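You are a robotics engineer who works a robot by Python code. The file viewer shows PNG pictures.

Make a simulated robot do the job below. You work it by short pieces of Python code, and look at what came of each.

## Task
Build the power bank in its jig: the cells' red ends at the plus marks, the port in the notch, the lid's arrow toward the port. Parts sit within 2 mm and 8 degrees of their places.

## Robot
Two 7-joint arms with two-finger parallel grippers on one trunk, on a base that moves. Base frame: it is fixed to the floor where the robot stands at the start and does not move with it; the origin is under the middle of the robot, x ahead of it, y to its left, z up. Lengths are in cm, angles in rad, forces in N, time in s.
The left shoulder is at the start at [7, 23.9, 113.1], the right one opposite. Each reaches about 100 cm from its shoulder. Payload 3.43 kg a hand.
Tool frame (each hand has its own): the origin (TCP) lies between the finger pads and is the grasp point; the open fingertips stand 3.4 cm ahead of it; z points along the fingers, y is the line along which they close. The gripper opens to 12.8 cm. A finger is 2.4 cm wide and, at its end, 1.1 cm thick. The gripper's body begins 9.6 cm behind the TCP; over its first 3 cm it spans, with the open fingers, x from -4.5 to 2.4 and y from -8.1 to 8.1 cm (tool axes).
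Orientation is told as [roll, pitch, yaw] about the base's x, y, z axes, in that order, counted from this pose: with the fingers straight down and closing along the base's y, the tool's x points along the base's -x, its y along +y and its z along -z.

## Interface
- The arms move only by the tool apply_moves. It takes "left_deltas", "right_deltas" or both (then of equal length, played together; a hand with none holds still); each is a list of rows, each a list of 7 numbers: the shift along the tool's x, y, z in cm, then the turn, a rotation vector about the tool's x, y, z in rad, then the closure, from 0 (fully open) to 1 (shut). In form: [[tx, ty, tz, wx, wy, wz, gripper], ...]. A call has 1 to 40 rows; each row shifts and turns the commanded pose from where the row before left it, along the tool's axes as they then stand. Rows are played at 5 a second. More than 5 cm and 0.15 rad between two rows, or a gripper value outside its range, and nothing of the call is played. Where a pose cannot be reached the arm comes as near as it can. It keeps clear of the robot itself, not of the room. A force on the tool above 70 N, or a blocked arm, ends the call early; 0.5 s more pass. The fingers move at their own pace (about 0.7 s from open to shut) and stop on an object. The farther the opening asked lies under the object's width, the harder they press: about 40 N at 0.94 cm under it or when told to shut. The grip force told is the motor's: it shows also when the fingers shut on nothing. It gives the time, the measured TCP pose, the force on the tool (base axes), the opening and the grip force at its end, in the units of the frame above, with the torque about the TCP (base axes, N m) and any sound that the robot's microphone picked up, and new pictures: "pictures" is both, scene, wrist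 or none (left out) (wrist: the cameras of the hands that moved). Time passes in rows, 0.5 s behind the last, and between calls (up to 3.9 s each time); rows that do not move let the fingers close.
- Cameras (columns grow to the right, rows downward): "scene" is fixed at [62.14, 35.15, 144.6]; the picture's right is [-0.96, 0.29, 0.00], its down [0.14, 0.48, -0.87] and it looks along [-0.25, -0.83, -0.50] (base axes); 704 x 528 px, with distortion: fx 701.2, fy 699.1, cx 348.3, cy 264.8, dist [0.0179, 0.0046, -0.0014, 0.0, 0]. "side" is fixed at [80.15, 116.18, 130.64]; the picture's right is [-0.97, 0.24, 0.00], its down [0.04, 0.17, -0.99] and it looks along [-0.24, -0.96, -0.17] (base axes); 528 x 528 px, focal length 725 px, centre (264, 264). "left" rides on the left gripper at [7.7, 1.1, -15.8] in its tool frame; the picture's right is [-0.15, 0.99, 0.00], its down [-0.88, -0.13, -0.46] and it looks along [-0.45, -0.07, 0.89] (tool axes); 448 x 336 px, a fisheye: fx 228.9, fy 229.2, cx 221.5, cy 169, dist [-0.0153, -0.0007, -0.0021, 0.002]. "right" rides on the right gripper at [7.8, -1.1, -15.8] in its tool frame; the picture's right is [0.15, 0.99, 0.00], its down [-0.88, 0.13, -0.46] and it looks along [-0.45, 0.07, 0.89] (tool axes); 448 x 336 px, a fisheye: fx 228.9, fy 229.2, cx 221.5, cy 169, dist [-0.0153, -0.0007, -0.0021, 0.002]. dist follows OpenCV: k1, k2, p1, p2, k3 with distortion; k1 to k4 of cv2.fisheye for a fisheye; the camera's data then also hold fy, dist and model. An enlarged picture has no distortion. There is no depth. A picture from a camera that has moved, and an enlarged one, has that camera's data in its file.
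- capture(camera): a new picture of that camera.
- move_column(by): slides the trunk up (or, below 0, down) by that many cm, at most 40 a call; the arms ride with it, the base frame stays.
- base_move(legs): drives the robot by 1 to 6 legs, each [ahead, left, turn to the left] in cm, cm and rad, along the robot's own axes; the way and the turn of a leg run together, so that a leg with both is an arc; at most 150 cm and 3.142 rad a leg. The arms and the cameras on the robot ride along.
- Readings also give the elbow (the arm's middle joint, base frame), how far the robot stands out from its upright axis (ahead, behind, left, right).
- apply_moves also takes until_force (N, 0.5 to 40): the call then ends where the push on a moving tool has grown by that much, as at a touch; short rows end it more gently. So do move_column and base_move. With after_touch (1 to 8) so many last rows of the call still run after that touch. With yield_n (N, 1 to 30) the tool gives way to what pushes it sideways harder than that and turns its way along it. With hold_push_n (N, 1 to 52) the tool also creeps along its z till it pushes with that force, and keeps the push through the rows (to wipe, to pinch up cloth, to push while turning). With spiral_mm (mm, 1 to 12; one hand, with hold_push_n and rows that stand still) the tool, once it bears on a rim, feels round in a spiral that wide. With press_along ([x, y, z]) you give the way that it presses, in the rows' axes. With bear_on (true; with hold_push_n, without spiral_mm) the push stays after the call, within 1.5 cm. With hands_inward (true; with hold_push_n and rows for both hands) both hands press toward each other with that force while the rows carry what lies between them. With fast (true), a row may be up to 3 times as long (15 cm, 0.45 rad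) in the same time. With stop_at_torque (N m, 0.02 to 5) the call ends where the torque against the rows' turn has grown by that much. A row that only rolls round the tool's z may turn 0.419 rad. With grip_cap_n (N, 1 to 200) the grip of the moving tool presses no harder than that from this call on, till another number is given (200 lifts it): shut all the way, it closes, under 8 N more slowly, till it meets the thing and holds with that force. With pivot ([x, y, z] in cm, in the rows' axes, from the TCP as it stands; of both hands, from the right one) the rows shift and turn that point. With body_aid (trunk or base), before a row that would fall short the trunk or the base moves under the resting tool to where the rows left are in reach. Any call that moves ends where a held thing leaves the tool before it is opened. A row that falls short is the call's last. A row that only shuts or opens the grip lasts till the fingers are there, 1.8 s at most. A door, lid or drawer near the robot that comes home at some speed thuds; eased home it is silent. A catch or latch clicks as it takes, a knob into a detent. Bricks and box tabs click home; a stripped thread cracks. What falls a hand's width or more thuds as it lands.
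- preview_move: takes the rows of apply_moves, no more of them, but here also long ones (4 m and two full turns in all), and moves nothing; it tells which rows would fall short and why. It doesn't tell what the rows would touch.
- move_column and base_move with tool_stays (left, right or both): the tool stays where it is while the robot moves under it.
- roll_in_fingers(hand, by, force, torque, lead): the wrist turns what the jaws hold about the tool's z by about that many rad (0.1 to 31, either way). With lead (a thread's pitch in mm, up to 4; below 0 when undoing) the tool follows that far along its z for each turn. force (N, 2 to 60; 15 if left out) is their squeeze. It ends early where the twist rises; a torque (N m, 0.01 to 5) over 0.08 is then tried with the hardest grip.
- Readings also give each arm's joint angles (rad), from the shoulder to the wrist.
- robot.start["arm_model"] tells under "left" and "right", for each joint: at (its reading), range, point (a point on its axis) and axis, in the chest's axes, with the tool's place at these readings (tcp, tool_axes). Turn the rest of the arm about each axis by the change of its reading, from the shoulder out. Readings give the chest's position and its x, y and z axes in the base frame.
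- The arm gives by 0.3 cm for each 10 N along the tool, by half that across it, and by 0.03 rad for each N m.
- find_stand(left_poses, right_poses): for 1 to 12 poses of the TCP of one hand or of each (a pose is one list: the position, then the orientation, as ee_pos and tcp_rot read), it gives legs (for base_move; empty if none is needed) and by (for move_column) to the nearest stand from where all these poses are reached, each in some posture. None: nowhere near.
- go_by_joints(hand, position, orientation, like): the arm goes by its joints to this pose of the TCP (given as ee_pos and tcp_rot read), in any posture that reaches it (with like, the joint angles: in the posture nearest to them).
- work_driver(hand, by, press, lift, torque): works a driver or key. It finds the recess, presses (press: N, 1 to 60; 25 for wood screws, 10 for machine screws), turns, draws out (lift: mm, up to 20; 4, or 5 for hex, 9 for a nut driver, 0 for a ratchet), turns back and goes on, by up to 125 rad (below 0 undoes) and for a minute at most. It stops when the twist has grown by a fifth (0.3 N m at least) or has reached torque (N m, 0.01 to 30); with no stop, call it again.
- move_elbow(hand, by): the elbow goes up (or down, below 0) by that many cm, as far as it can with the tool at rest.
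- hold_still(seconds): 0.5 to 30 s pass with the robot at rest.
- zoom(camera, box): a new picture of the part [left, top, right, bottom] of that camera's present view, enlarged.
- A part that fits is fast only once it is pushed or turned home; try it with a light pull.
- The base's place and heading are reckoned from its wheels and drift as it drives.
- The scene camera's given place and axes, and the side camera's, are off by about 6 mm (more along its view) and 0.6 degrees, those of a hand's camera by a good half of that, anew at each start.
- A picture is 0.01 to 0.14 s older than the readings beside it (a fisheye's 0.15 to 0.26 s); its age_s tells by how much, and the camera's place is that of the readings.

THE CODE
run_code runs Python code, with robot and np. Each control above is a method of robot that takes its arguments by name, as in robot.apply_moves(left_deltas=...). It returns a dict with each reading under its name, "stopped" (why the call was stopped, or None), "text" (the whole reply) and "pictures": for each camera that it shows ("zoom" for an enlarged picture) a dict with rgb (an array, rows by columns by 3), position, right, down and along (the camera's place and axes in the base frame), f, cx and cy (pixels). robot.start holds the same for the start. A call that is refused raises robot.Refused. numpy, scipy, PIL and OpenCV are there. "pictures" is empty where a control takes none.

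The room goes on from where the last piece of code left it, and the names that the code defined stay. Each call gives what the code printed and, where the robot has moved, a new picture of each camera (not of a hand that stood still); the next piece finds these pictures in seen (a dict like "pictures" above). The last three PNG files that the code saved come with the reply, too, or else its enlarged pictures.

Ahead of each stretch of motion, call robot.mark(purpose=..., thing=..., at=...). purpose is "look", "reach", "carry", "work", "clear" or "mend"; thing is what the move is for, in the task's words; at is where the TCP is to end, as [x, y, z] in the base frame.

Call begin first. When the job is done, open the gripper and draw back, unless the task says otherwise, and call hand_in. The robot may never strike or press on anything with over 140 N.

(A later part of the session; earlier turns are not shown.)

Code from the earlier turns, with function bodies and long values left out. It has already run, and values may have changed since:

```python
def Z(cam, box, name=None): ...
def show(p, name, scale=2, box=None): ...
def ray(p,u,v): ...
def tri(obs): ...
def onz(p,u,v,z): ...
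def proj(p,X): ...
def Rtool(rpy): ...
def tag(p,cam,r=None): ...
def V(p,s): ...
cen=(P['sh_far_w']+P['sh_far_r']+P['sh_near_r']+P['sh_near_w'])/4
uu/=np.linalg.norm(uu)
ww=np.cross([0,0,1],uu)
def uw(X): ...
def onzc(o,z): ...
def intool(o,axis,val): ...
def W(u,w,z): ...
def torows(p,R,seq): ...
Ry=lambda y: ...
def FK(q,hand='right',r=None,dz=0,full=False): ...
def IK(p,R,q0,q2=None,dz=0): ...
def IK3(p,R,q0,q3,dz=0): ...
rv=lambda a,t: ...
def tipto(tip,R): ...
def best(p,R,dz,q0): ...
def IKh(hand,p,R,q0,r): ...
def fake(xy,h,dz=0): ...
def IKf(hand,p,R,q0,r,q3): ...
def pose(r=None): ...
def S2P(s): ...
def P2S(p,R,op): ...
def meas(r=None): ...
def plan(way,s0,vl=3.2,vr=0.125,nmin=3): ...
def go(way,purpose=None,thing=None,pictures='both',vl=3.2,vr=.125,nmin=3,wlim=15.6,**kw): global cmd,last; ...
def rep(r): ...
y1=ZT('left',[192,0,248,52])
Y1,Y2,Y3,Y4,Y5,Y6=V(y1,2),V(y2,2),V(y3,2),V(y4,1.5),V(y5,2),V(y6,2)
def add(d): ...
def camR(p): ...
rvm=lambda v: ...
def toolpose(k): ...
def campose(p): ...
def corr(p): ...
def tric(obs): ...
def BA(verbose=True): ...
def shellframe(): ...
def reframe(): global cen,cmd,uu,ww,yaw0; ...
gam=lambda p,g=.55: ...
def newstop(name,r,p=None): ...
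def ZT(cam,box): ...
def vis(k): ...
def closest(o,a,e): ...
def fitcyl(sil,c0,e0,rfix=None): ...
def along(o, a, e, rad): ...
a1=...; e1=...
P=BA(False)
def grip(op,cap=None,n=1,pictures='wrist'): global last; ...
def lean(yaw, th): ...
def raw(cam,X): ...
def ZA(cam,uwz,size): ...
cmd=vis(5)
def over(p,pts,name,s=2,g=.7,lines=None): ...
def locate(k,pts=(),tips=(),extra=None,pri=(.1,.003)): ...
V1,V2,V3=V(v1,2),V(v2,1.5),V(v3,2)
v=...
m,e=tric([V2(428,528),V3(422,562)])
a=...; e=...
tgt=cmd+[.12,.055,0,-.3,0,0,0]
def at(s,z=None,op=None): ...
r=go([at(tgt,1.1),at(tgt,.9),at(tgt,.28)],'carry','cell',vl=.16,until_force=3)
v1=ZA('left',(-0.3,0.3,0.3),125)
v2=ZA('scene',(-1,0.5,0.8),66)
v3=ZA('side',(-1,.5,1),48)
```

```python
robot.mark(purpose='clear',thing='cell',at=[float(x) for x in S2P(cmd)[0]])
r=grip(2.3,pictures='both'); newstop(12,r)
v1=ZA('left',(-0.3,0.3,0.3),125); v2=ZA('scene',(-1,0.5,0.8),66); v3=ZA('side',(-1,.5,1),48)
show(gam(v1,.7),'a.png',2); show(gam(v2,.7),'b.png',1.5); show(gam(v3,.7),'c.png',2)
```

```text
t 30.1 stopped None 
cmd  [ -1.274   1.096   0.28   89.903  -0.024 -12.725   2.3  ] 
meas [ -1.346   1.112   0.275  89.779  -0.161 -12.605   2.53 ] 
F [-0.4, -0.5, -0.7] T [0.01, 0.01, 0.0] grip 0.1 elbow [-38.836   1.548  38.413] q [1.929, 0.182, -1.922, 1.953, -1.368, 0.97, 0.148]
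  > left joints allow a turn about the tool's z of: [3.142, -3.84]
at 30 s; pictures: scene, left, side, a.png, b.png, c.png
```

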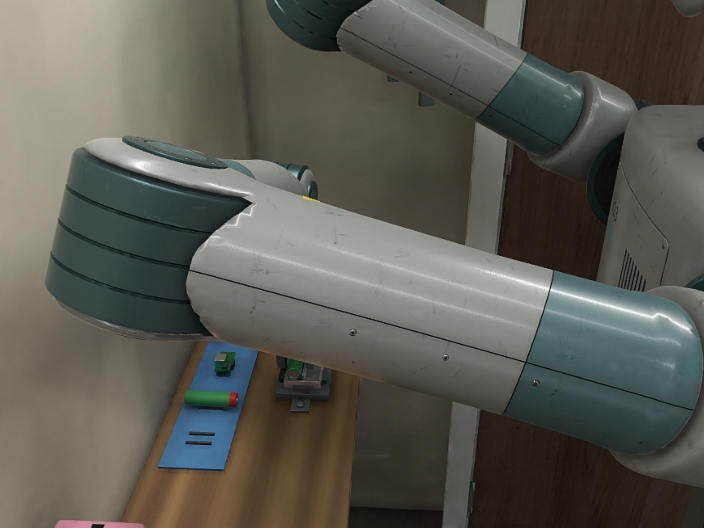

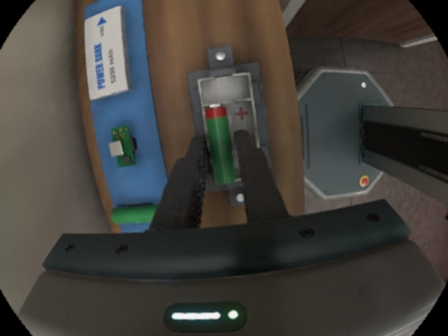

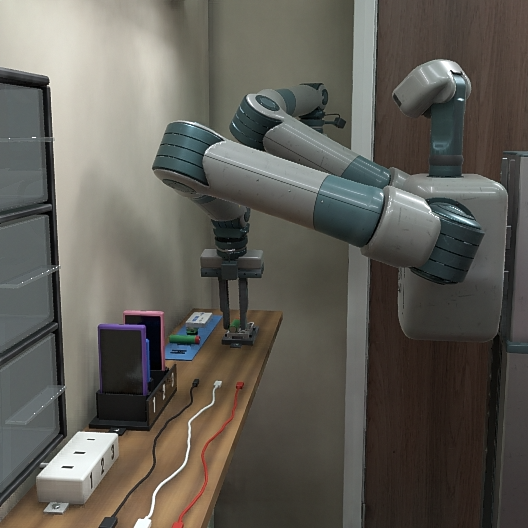

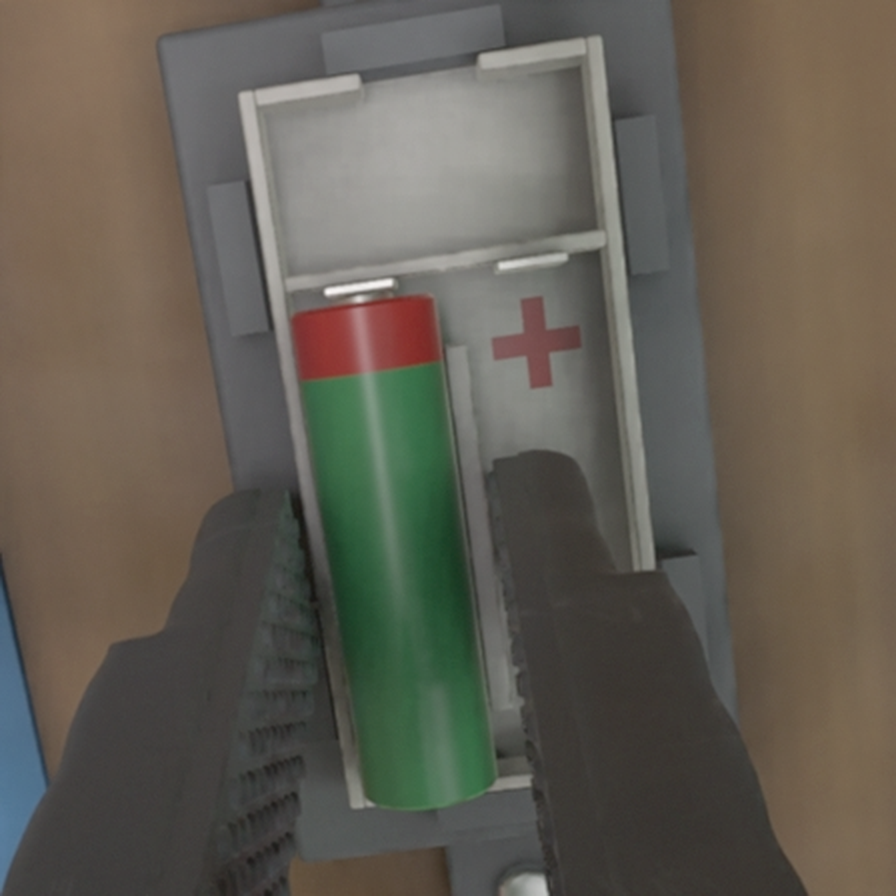

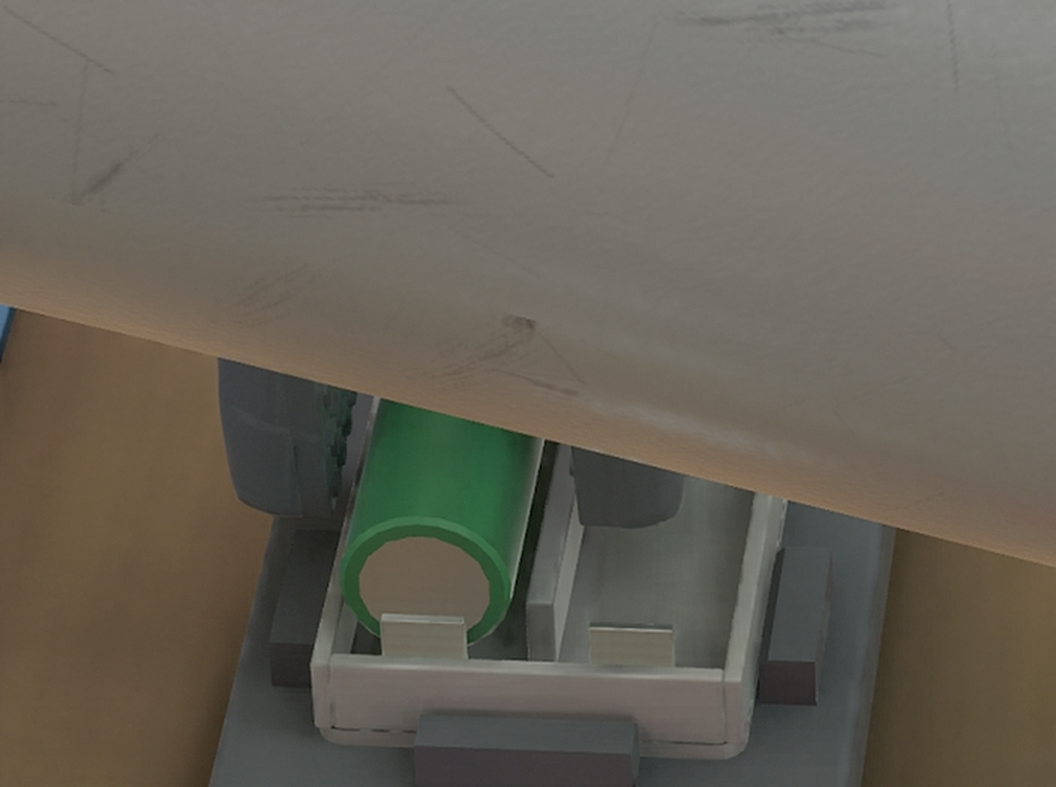

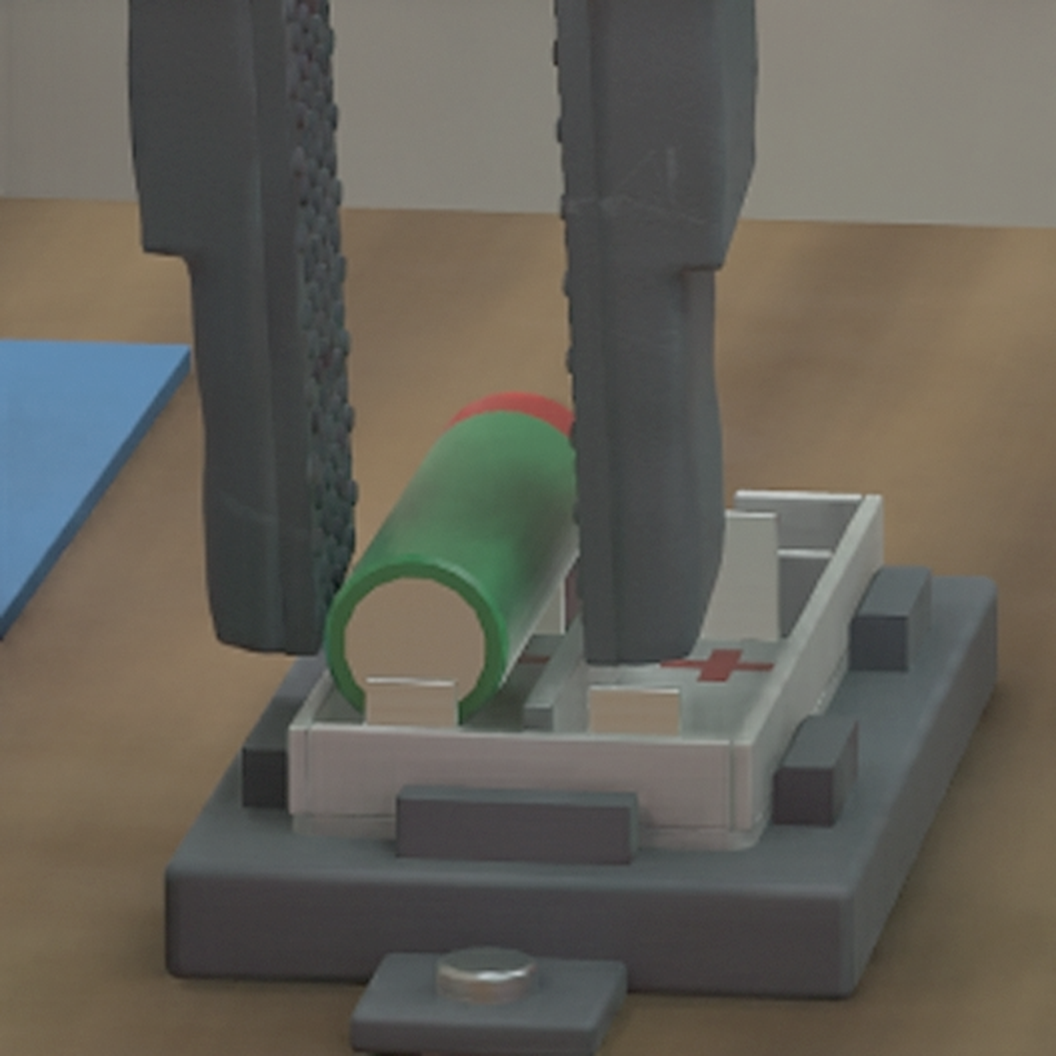

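```python
r=go([[-1.25,1.1,2.2,90,0,-9,2.3],[-1.13,1.1,2.5,90,0,-4,1.0],[-1.13,1.1,2.1,90,0,0,0]],'work','cell',vl=.9,vr=.06,pictures='none')
r=go([[-1.13,1.1,0.3,90,0,0,0]],'work','cell',vl=.18,until_force=20); newstop(13,r)
v1=ZA('left',(-0.3,0.3,0.3),125); v2=ZA('scene',(-1,0.5,0.8),66); v3=ZA('side',(-1,.5,1),48)
show(gam(v1,.7),'a.png',2); show(gam(v2,.7),'b.png',1.5); show(gam(v3,.7),'c.png',2)
```

```text
t 32.0 stopped None 
cmd  [-1.13  1.1   2.1  90.    0.    0.    0.  ] 
meas [-1.038  1.143  2.013 89.677  0.172  0.056  0.   ] 
F [-0.8, -0.2, 0.4] T [-0.02, 0.01, 0.0] grip 17.5 elbow [-32.534   0.619  41.503] q [2.002, 0.033, -1.929, 1.815, -1.206, 1.164, 0.096]
  > left joints allow a turn about the tool's z of: [3.142, -3.316]
t 34.6 stopped None 
cmd  [-1.13  1.1   0.3  90.    0.    0.    0.  ] 
meas [-1.14   1.105  0.793 89.792  0.401 -0.059  0.   ] 
F [-0.1, 1.1, 13.6] T [0.02, 0.0, 0.01] grip 17.2 elbow [-32.268   0.933  40.613] q [1.984, 0.028, -1.943, 1.819, -1.232, 1.148, 0.108]
  > left joints allow a turn about the tool's z of: [3.142, -3.316]
  > heard: snap
at 35 s; pictures: scene, left, side, a.png, b.png, c.png
```

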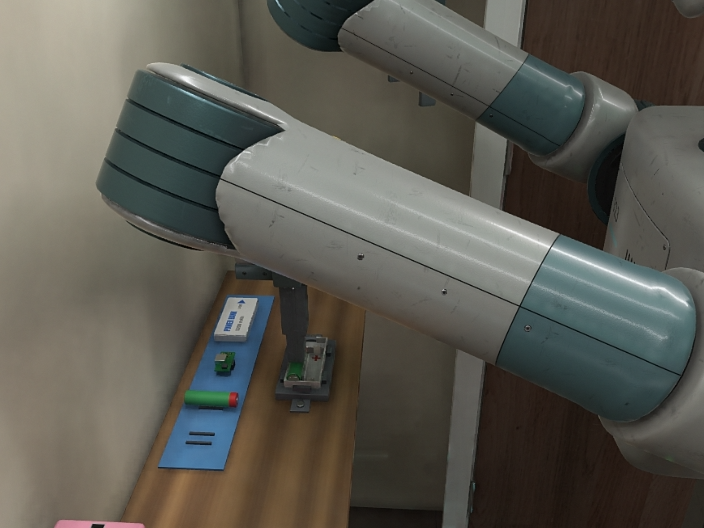

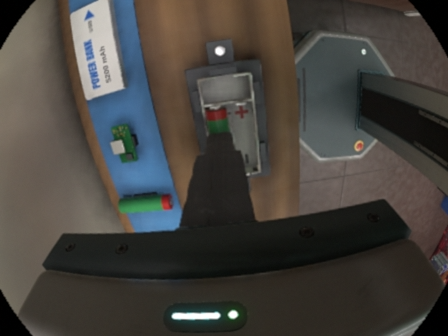

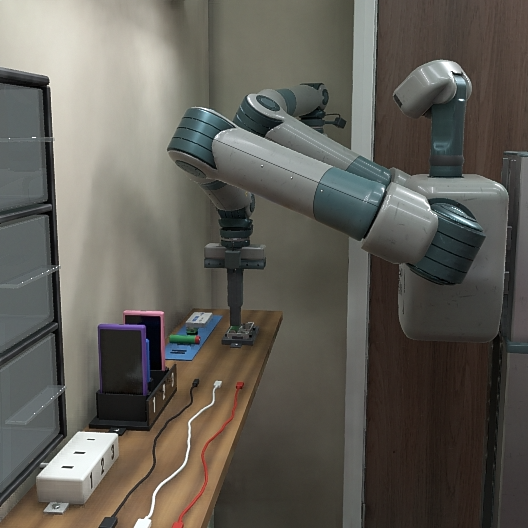

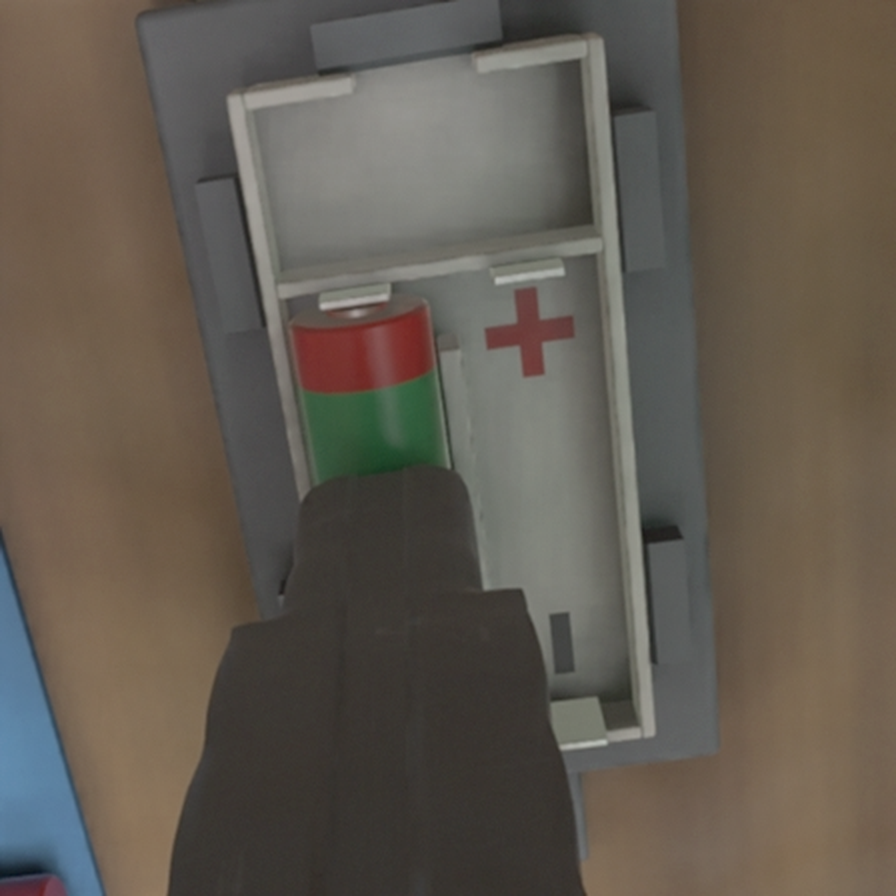

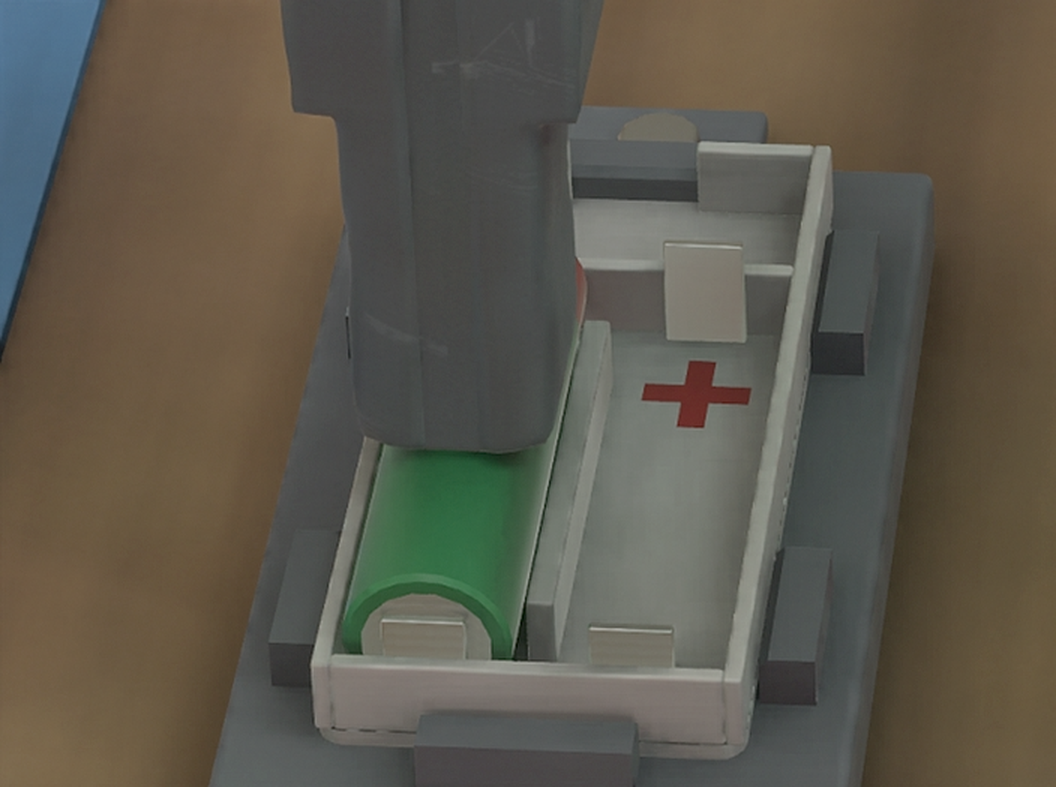

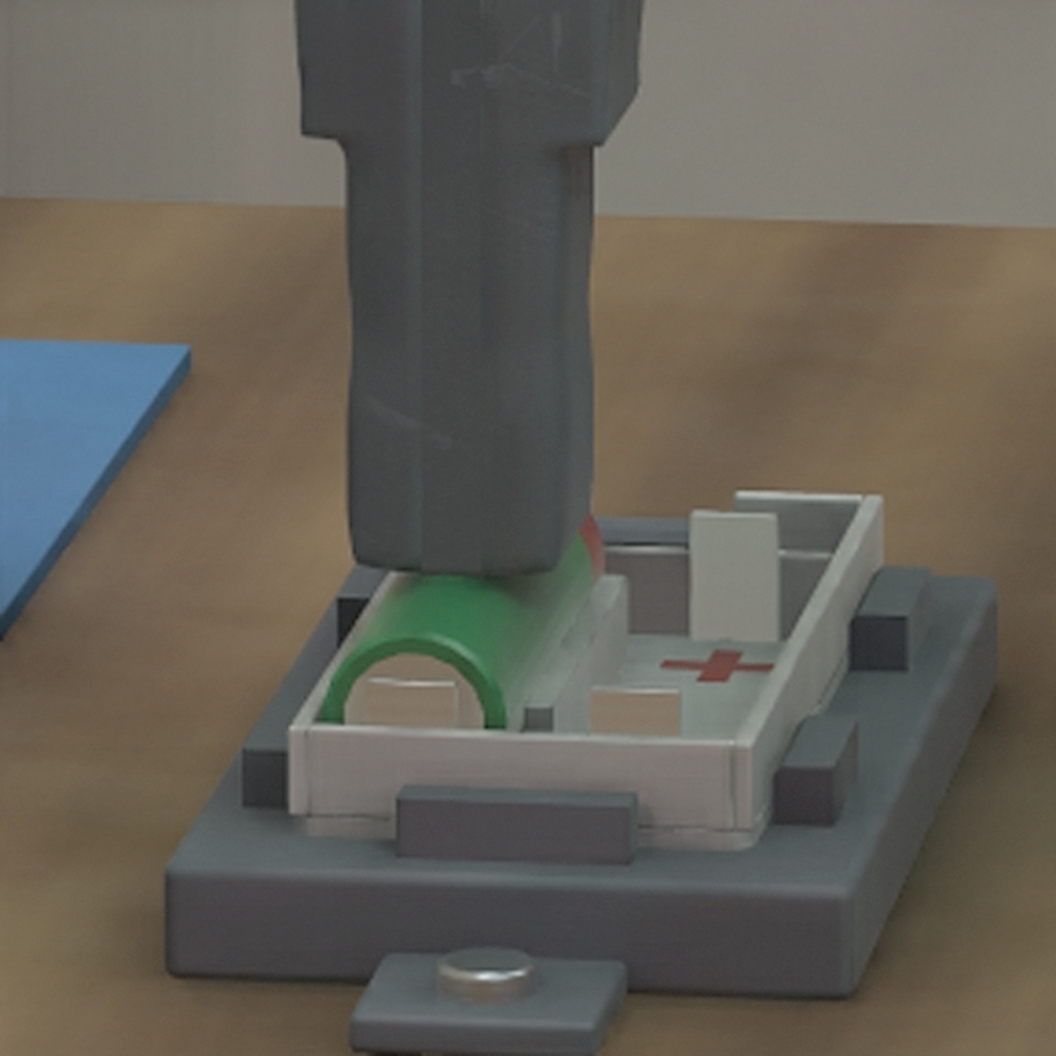

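```python
c1=a1+e1*(-3.253+3.25); ang1=np.degrees(np.arcsin(-e1@uu)); tp=uw(c1-.2*e1); print(uw(c1),ang1)
pick1=np.array([tp[0],tp[1],tp[2]-.45,ang1,0,0,2.8])
r=go([[-1.3,1.4,2.4,86,0,0,.6],[-4.5,6,3.2,40,0,0,2.8],[-7.3,10.4,2,3,0,0,2.8],at(pick1,.7)],'reach','cell',vl=1.6,vr=.125); newstop(14,r)
w1=ZA('side',(-7.5,10.8,0),50); w2=ZT('left',[170,85,290,205]); w3=ZA('scene',(-7.5,10.8,0),70)
show(gam(w1,.7),'a.png',1.5); show(gam(w2,.7),'b.png',2); show(gam(w3,.7),'c.png',1.5)
```

```text
[-7.481 10.997 -1.015] -1.0048451695938285
t 38.5 stopped None 
cmd  [-7.485 10.797  0.7   -1.005  0.     0.     2.8  ] 
meas [-7.324 10.724  0.753 -1.309  0.003  0.115  2.81 ] 
F [-0.2, -0.3, 0.2] T [-0.02, -0.01, -0.03] grip 0.0 elbow [-39.773   3.471  34.043] q [1.805, 0.208, -1.799, 1.66, -1.358, 1.377, -1.716]
  > left joints allow a turn about the tool's z of: [1.222, -5.236]
at 38 s; pictures: scene, left, side, a.png, b.png, c.png
```

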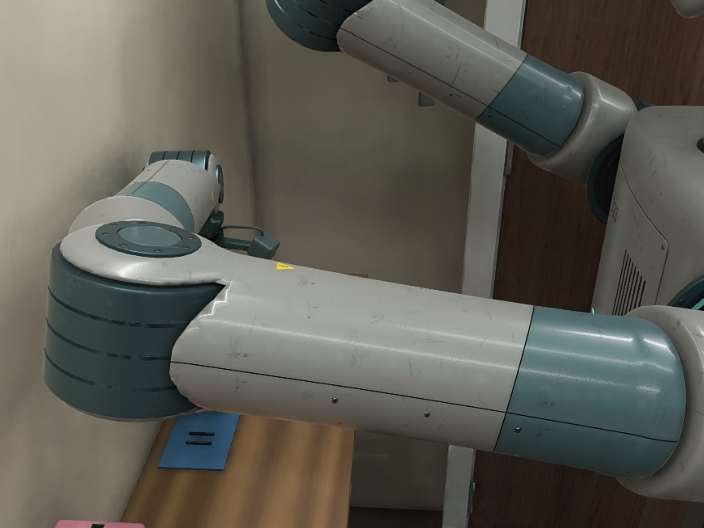

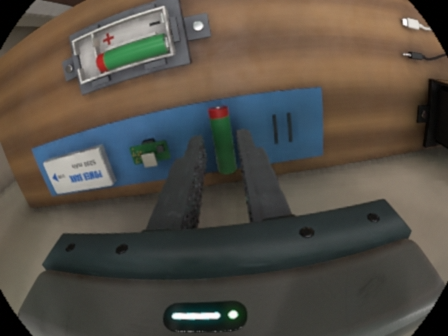

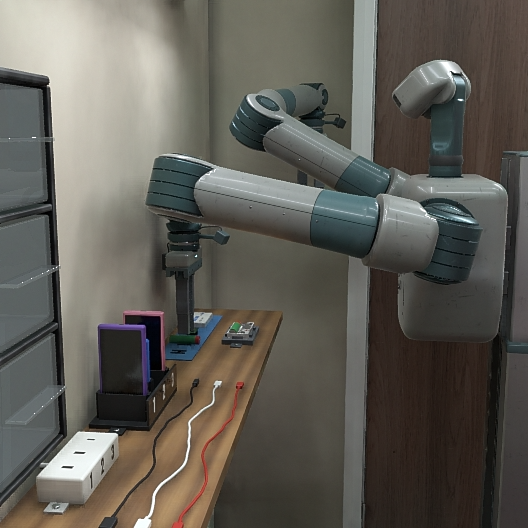

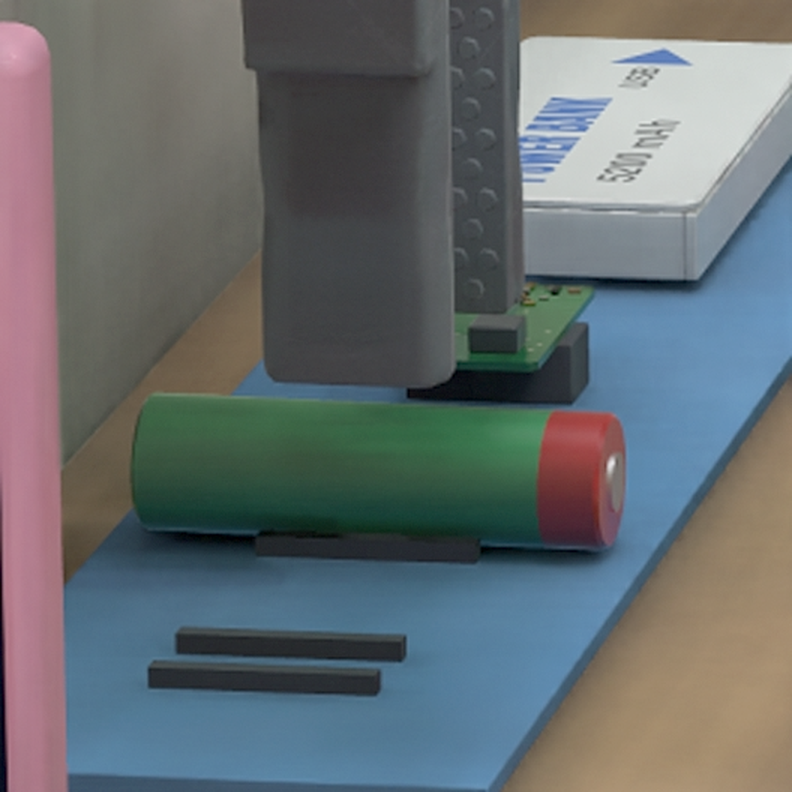

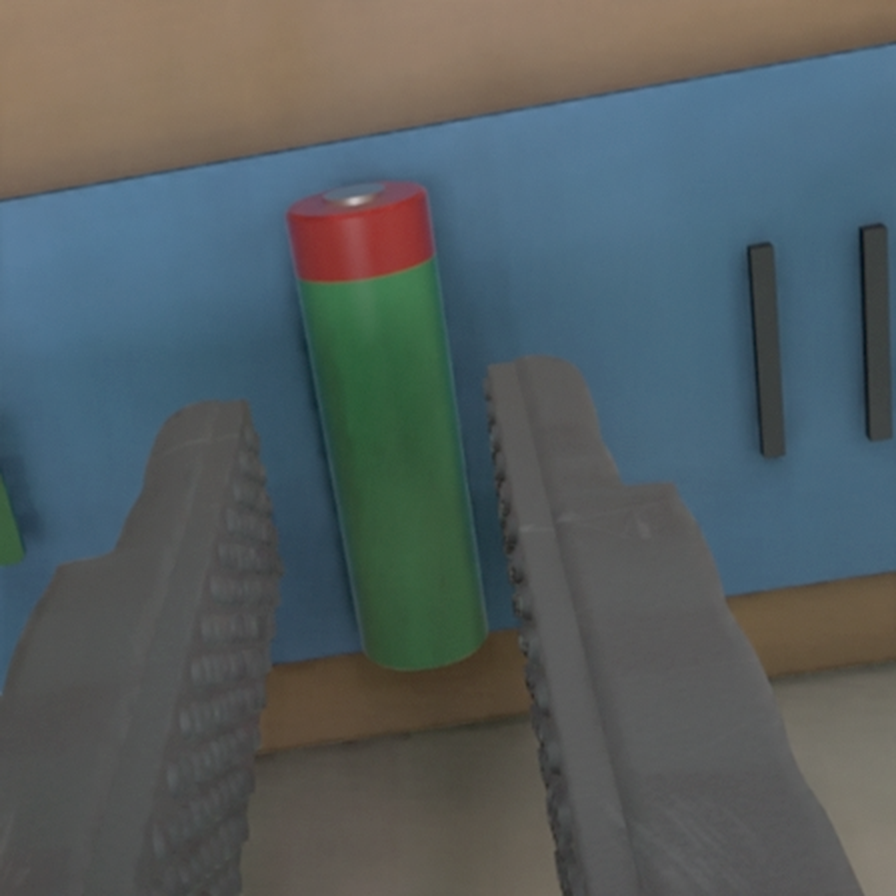

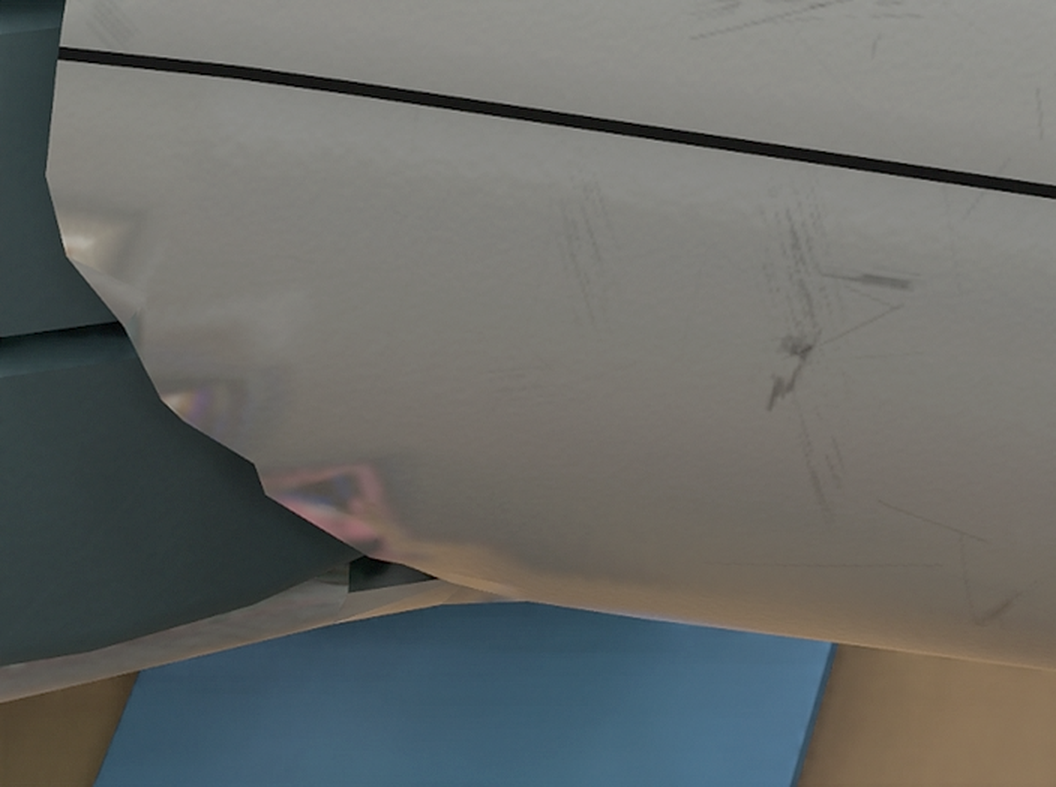

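```python
W1,W2=V(w1,1.5),V(w2,2)
k1=ZT('left',[125,130,175,178]); k2=ZT('left',[36,135,122,205])
v=locate(14,[('rb2',W2(773,242)),('rb1',W2(785,456)),('rc2',W2(885,224)),('rc1',W2(893,438))],[([0,2.4,3.39],W1(351,385))],lambda:np.array([closest(o,a1,e1)-.9 for o in(W2(298,281),W2(436,258),W2(361,640),W2(486,620))])/.015)
assert np.abs(v[:3]-cmd[:3]).max()<.35
cmd[:6]=v[:6]
r=go([at(pick1,-.1),pick1],'reach','cell',vl=.55,pictures='none')
r=grip(0,25); newstop(15,r)
w3=ZA('side',(-7.5,10.8,0),50); w4=ZT('left',[170,85,290,205])
show(gam(w3,.7),'a.png',1.5); show(gam(w4,.7),'b.png',2); show(gam(k1,.7),'c.png',2)
```

```text
loc res [ 0.7 -0.  -0.4  0.1 -0.   0.   0.2  1.5  0.8 -1.2 -0.   0.4 -0.4 -0.4 -0.9  0.2  0.4  0.6  1.1  1.1]
vis [-7.347 10.855  0.776 -1.313 -0.015  0.128  2.81 ]
t 40.2 stopped None 
cmd  [-7.485 10.797 -1.466 -1.005  0.     0.     2.8  ] 
meas [-7.429 10.974 -1.527 -1.309  0.003  0.115  2.81 ] 
F [0.2, -0.2, 0.3] T [0.02, 0.0, 0.04] grip 0.0 elbow [-39.788   3.027  32.753] q [1.785, 0.206, -1.834, 1.667, -1.379, 1.339, -1.71]
  > left joints allow a turn about the tool's z of: [1.222, -5.061]
t 41.1 stopped None 
cmd  [-7.485 10.797 -1.466 -1.005  0.     0.     0.   ] 
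meas [-7.428 10.962 -1.537 -1.251  0.12   0.227  1.73 ] 
F [-0.3, -0.4, 0.5] T [0.0, 0.03, 0.02] grip 23.7 elbow [-39.788   3.027  32.753] q [1.787, 0.206, -1.836, 1.669, -1.382, 1.339, -1.707]
  > left joints allow a turn about the tool's z of: [1.222, -5.061]
at 41 s; pictures: scene, left, side, a.png, b.png, c.png
```

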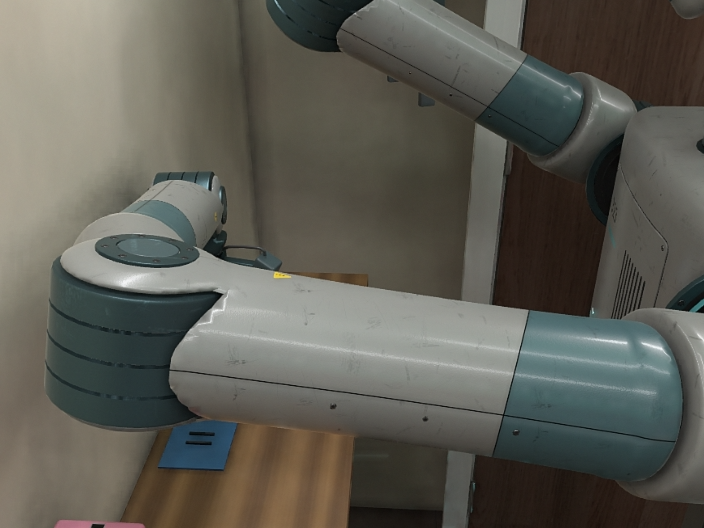

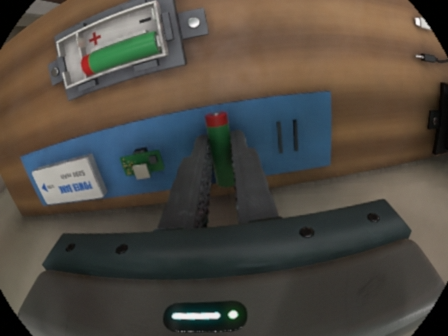

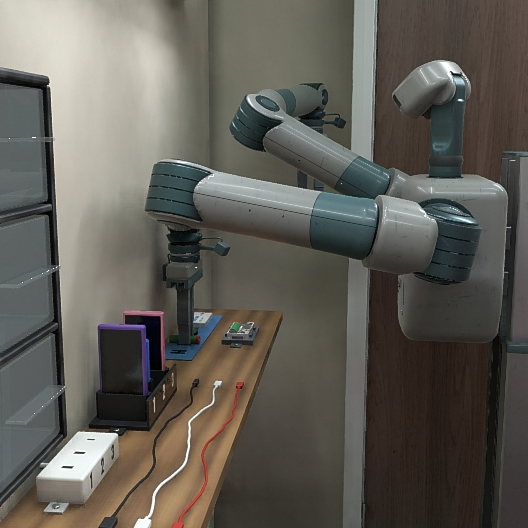

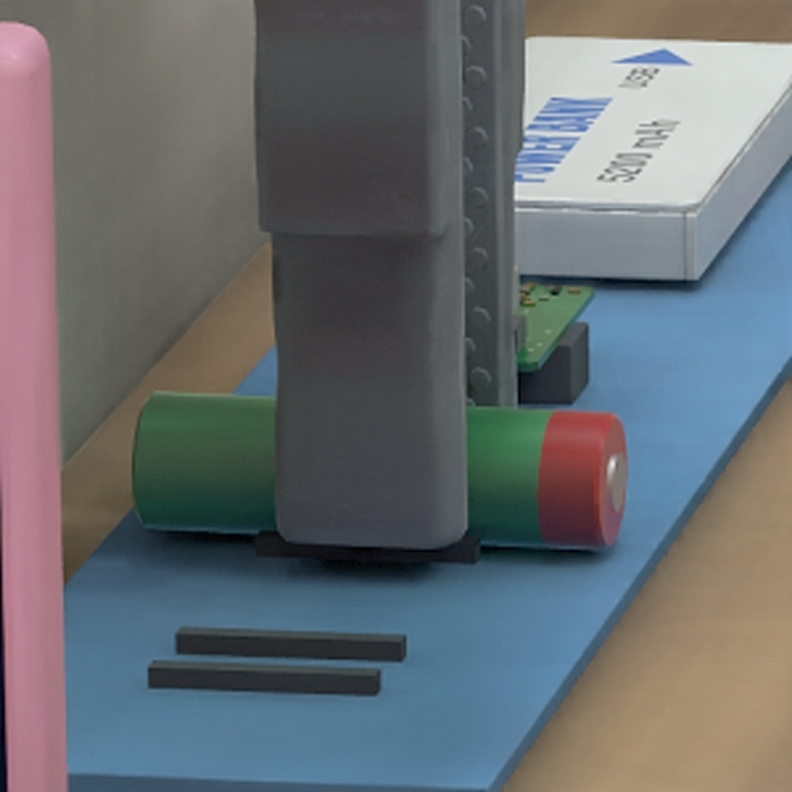

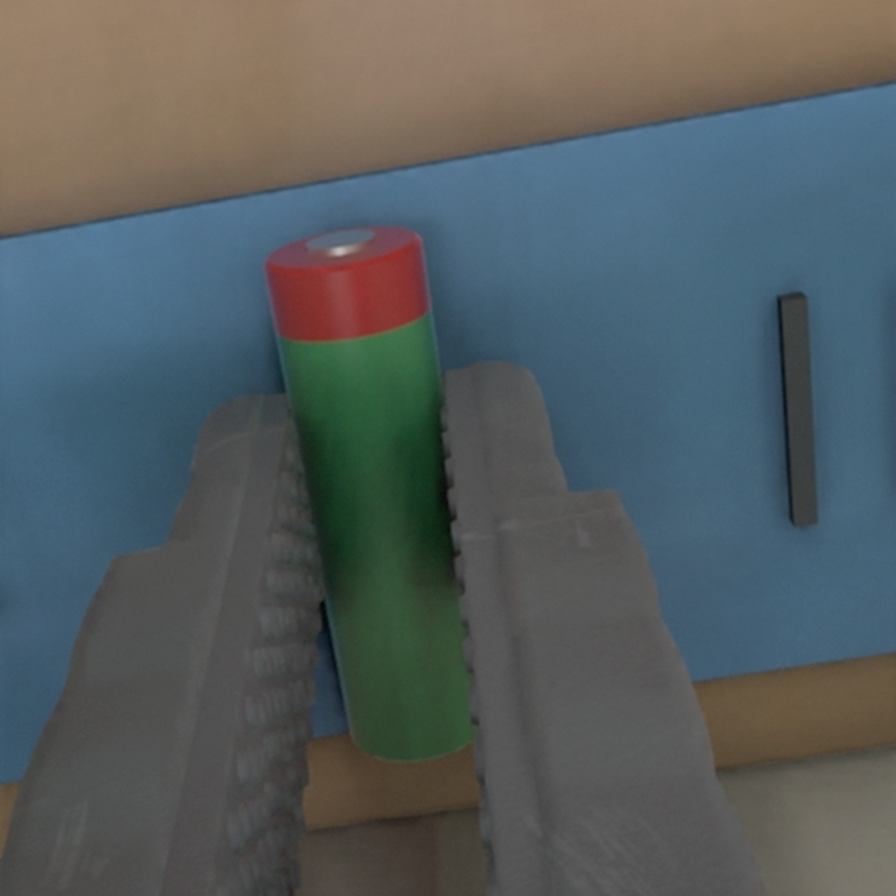

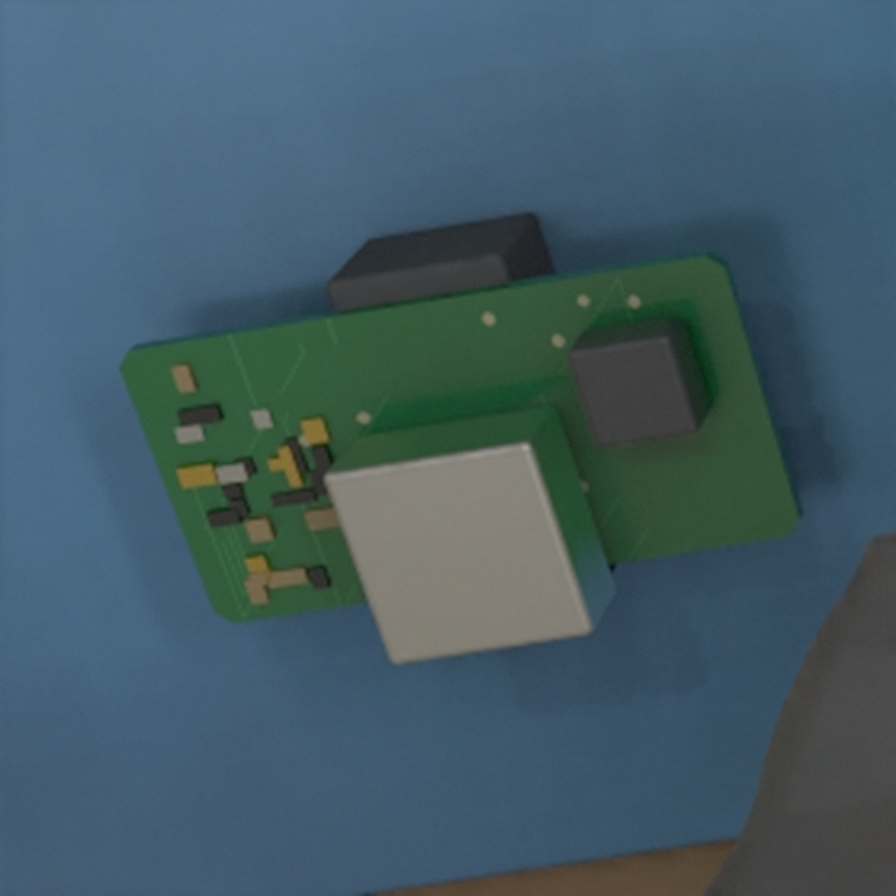

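```python
s=at(pick1,op=0)
way=[at(s,s[2]+dz) for dz in(.22,.48,.8,1.2,1.7)]+[[-7.1,9.9,1.9,3,1.5,0,0],[-4.3,4.6,2.9,45,8,0,0],[-1.2,-.6,2.4,87,15,0,0],[-.95,-.99,1.35,90,15.4,0,0]]
print(robot.preview_move(left_deltas=plan(way,cmd,1.3,.11)[0])['text'])
r=go(way,'carry','cell',vl=1.3,vr=.11); newstop(16,r)
v1=ZA('left',(-0.3,-0.3,0.3),125); v2=ZA('scene',(-1,0,0.8),66); v3=ZA('side',(-1,-.3,1),48)
show(gam(v1,.7),'a.png',2); show(gam(v2,.7),'b.png',1.5); show(gam(v3,.7),'c.png',2)
```

```text
every row is in reach
t 45.8 stopped None 
cmd  [-0.95 -0.99  1.35 90.   15.4   0.    0.  ] 
meas [-0.997 -0.983  1.127 89.753 15.528  0.223  1.73 ] 
F [0.3, 0.4, 0.7] T [-0.02, 0.02, 0.0] grip 23.5 elbow [-30.267   0.105  42.073] q [2.012, -0.021, -1.89, 2.044, -1.559, 1.222, 0.503]
  > left joints allow a turn about the tool's z of: [3.491, -2.443]
at 46 s; pictures: scene, left, side, a.png, b.png, c.png
```

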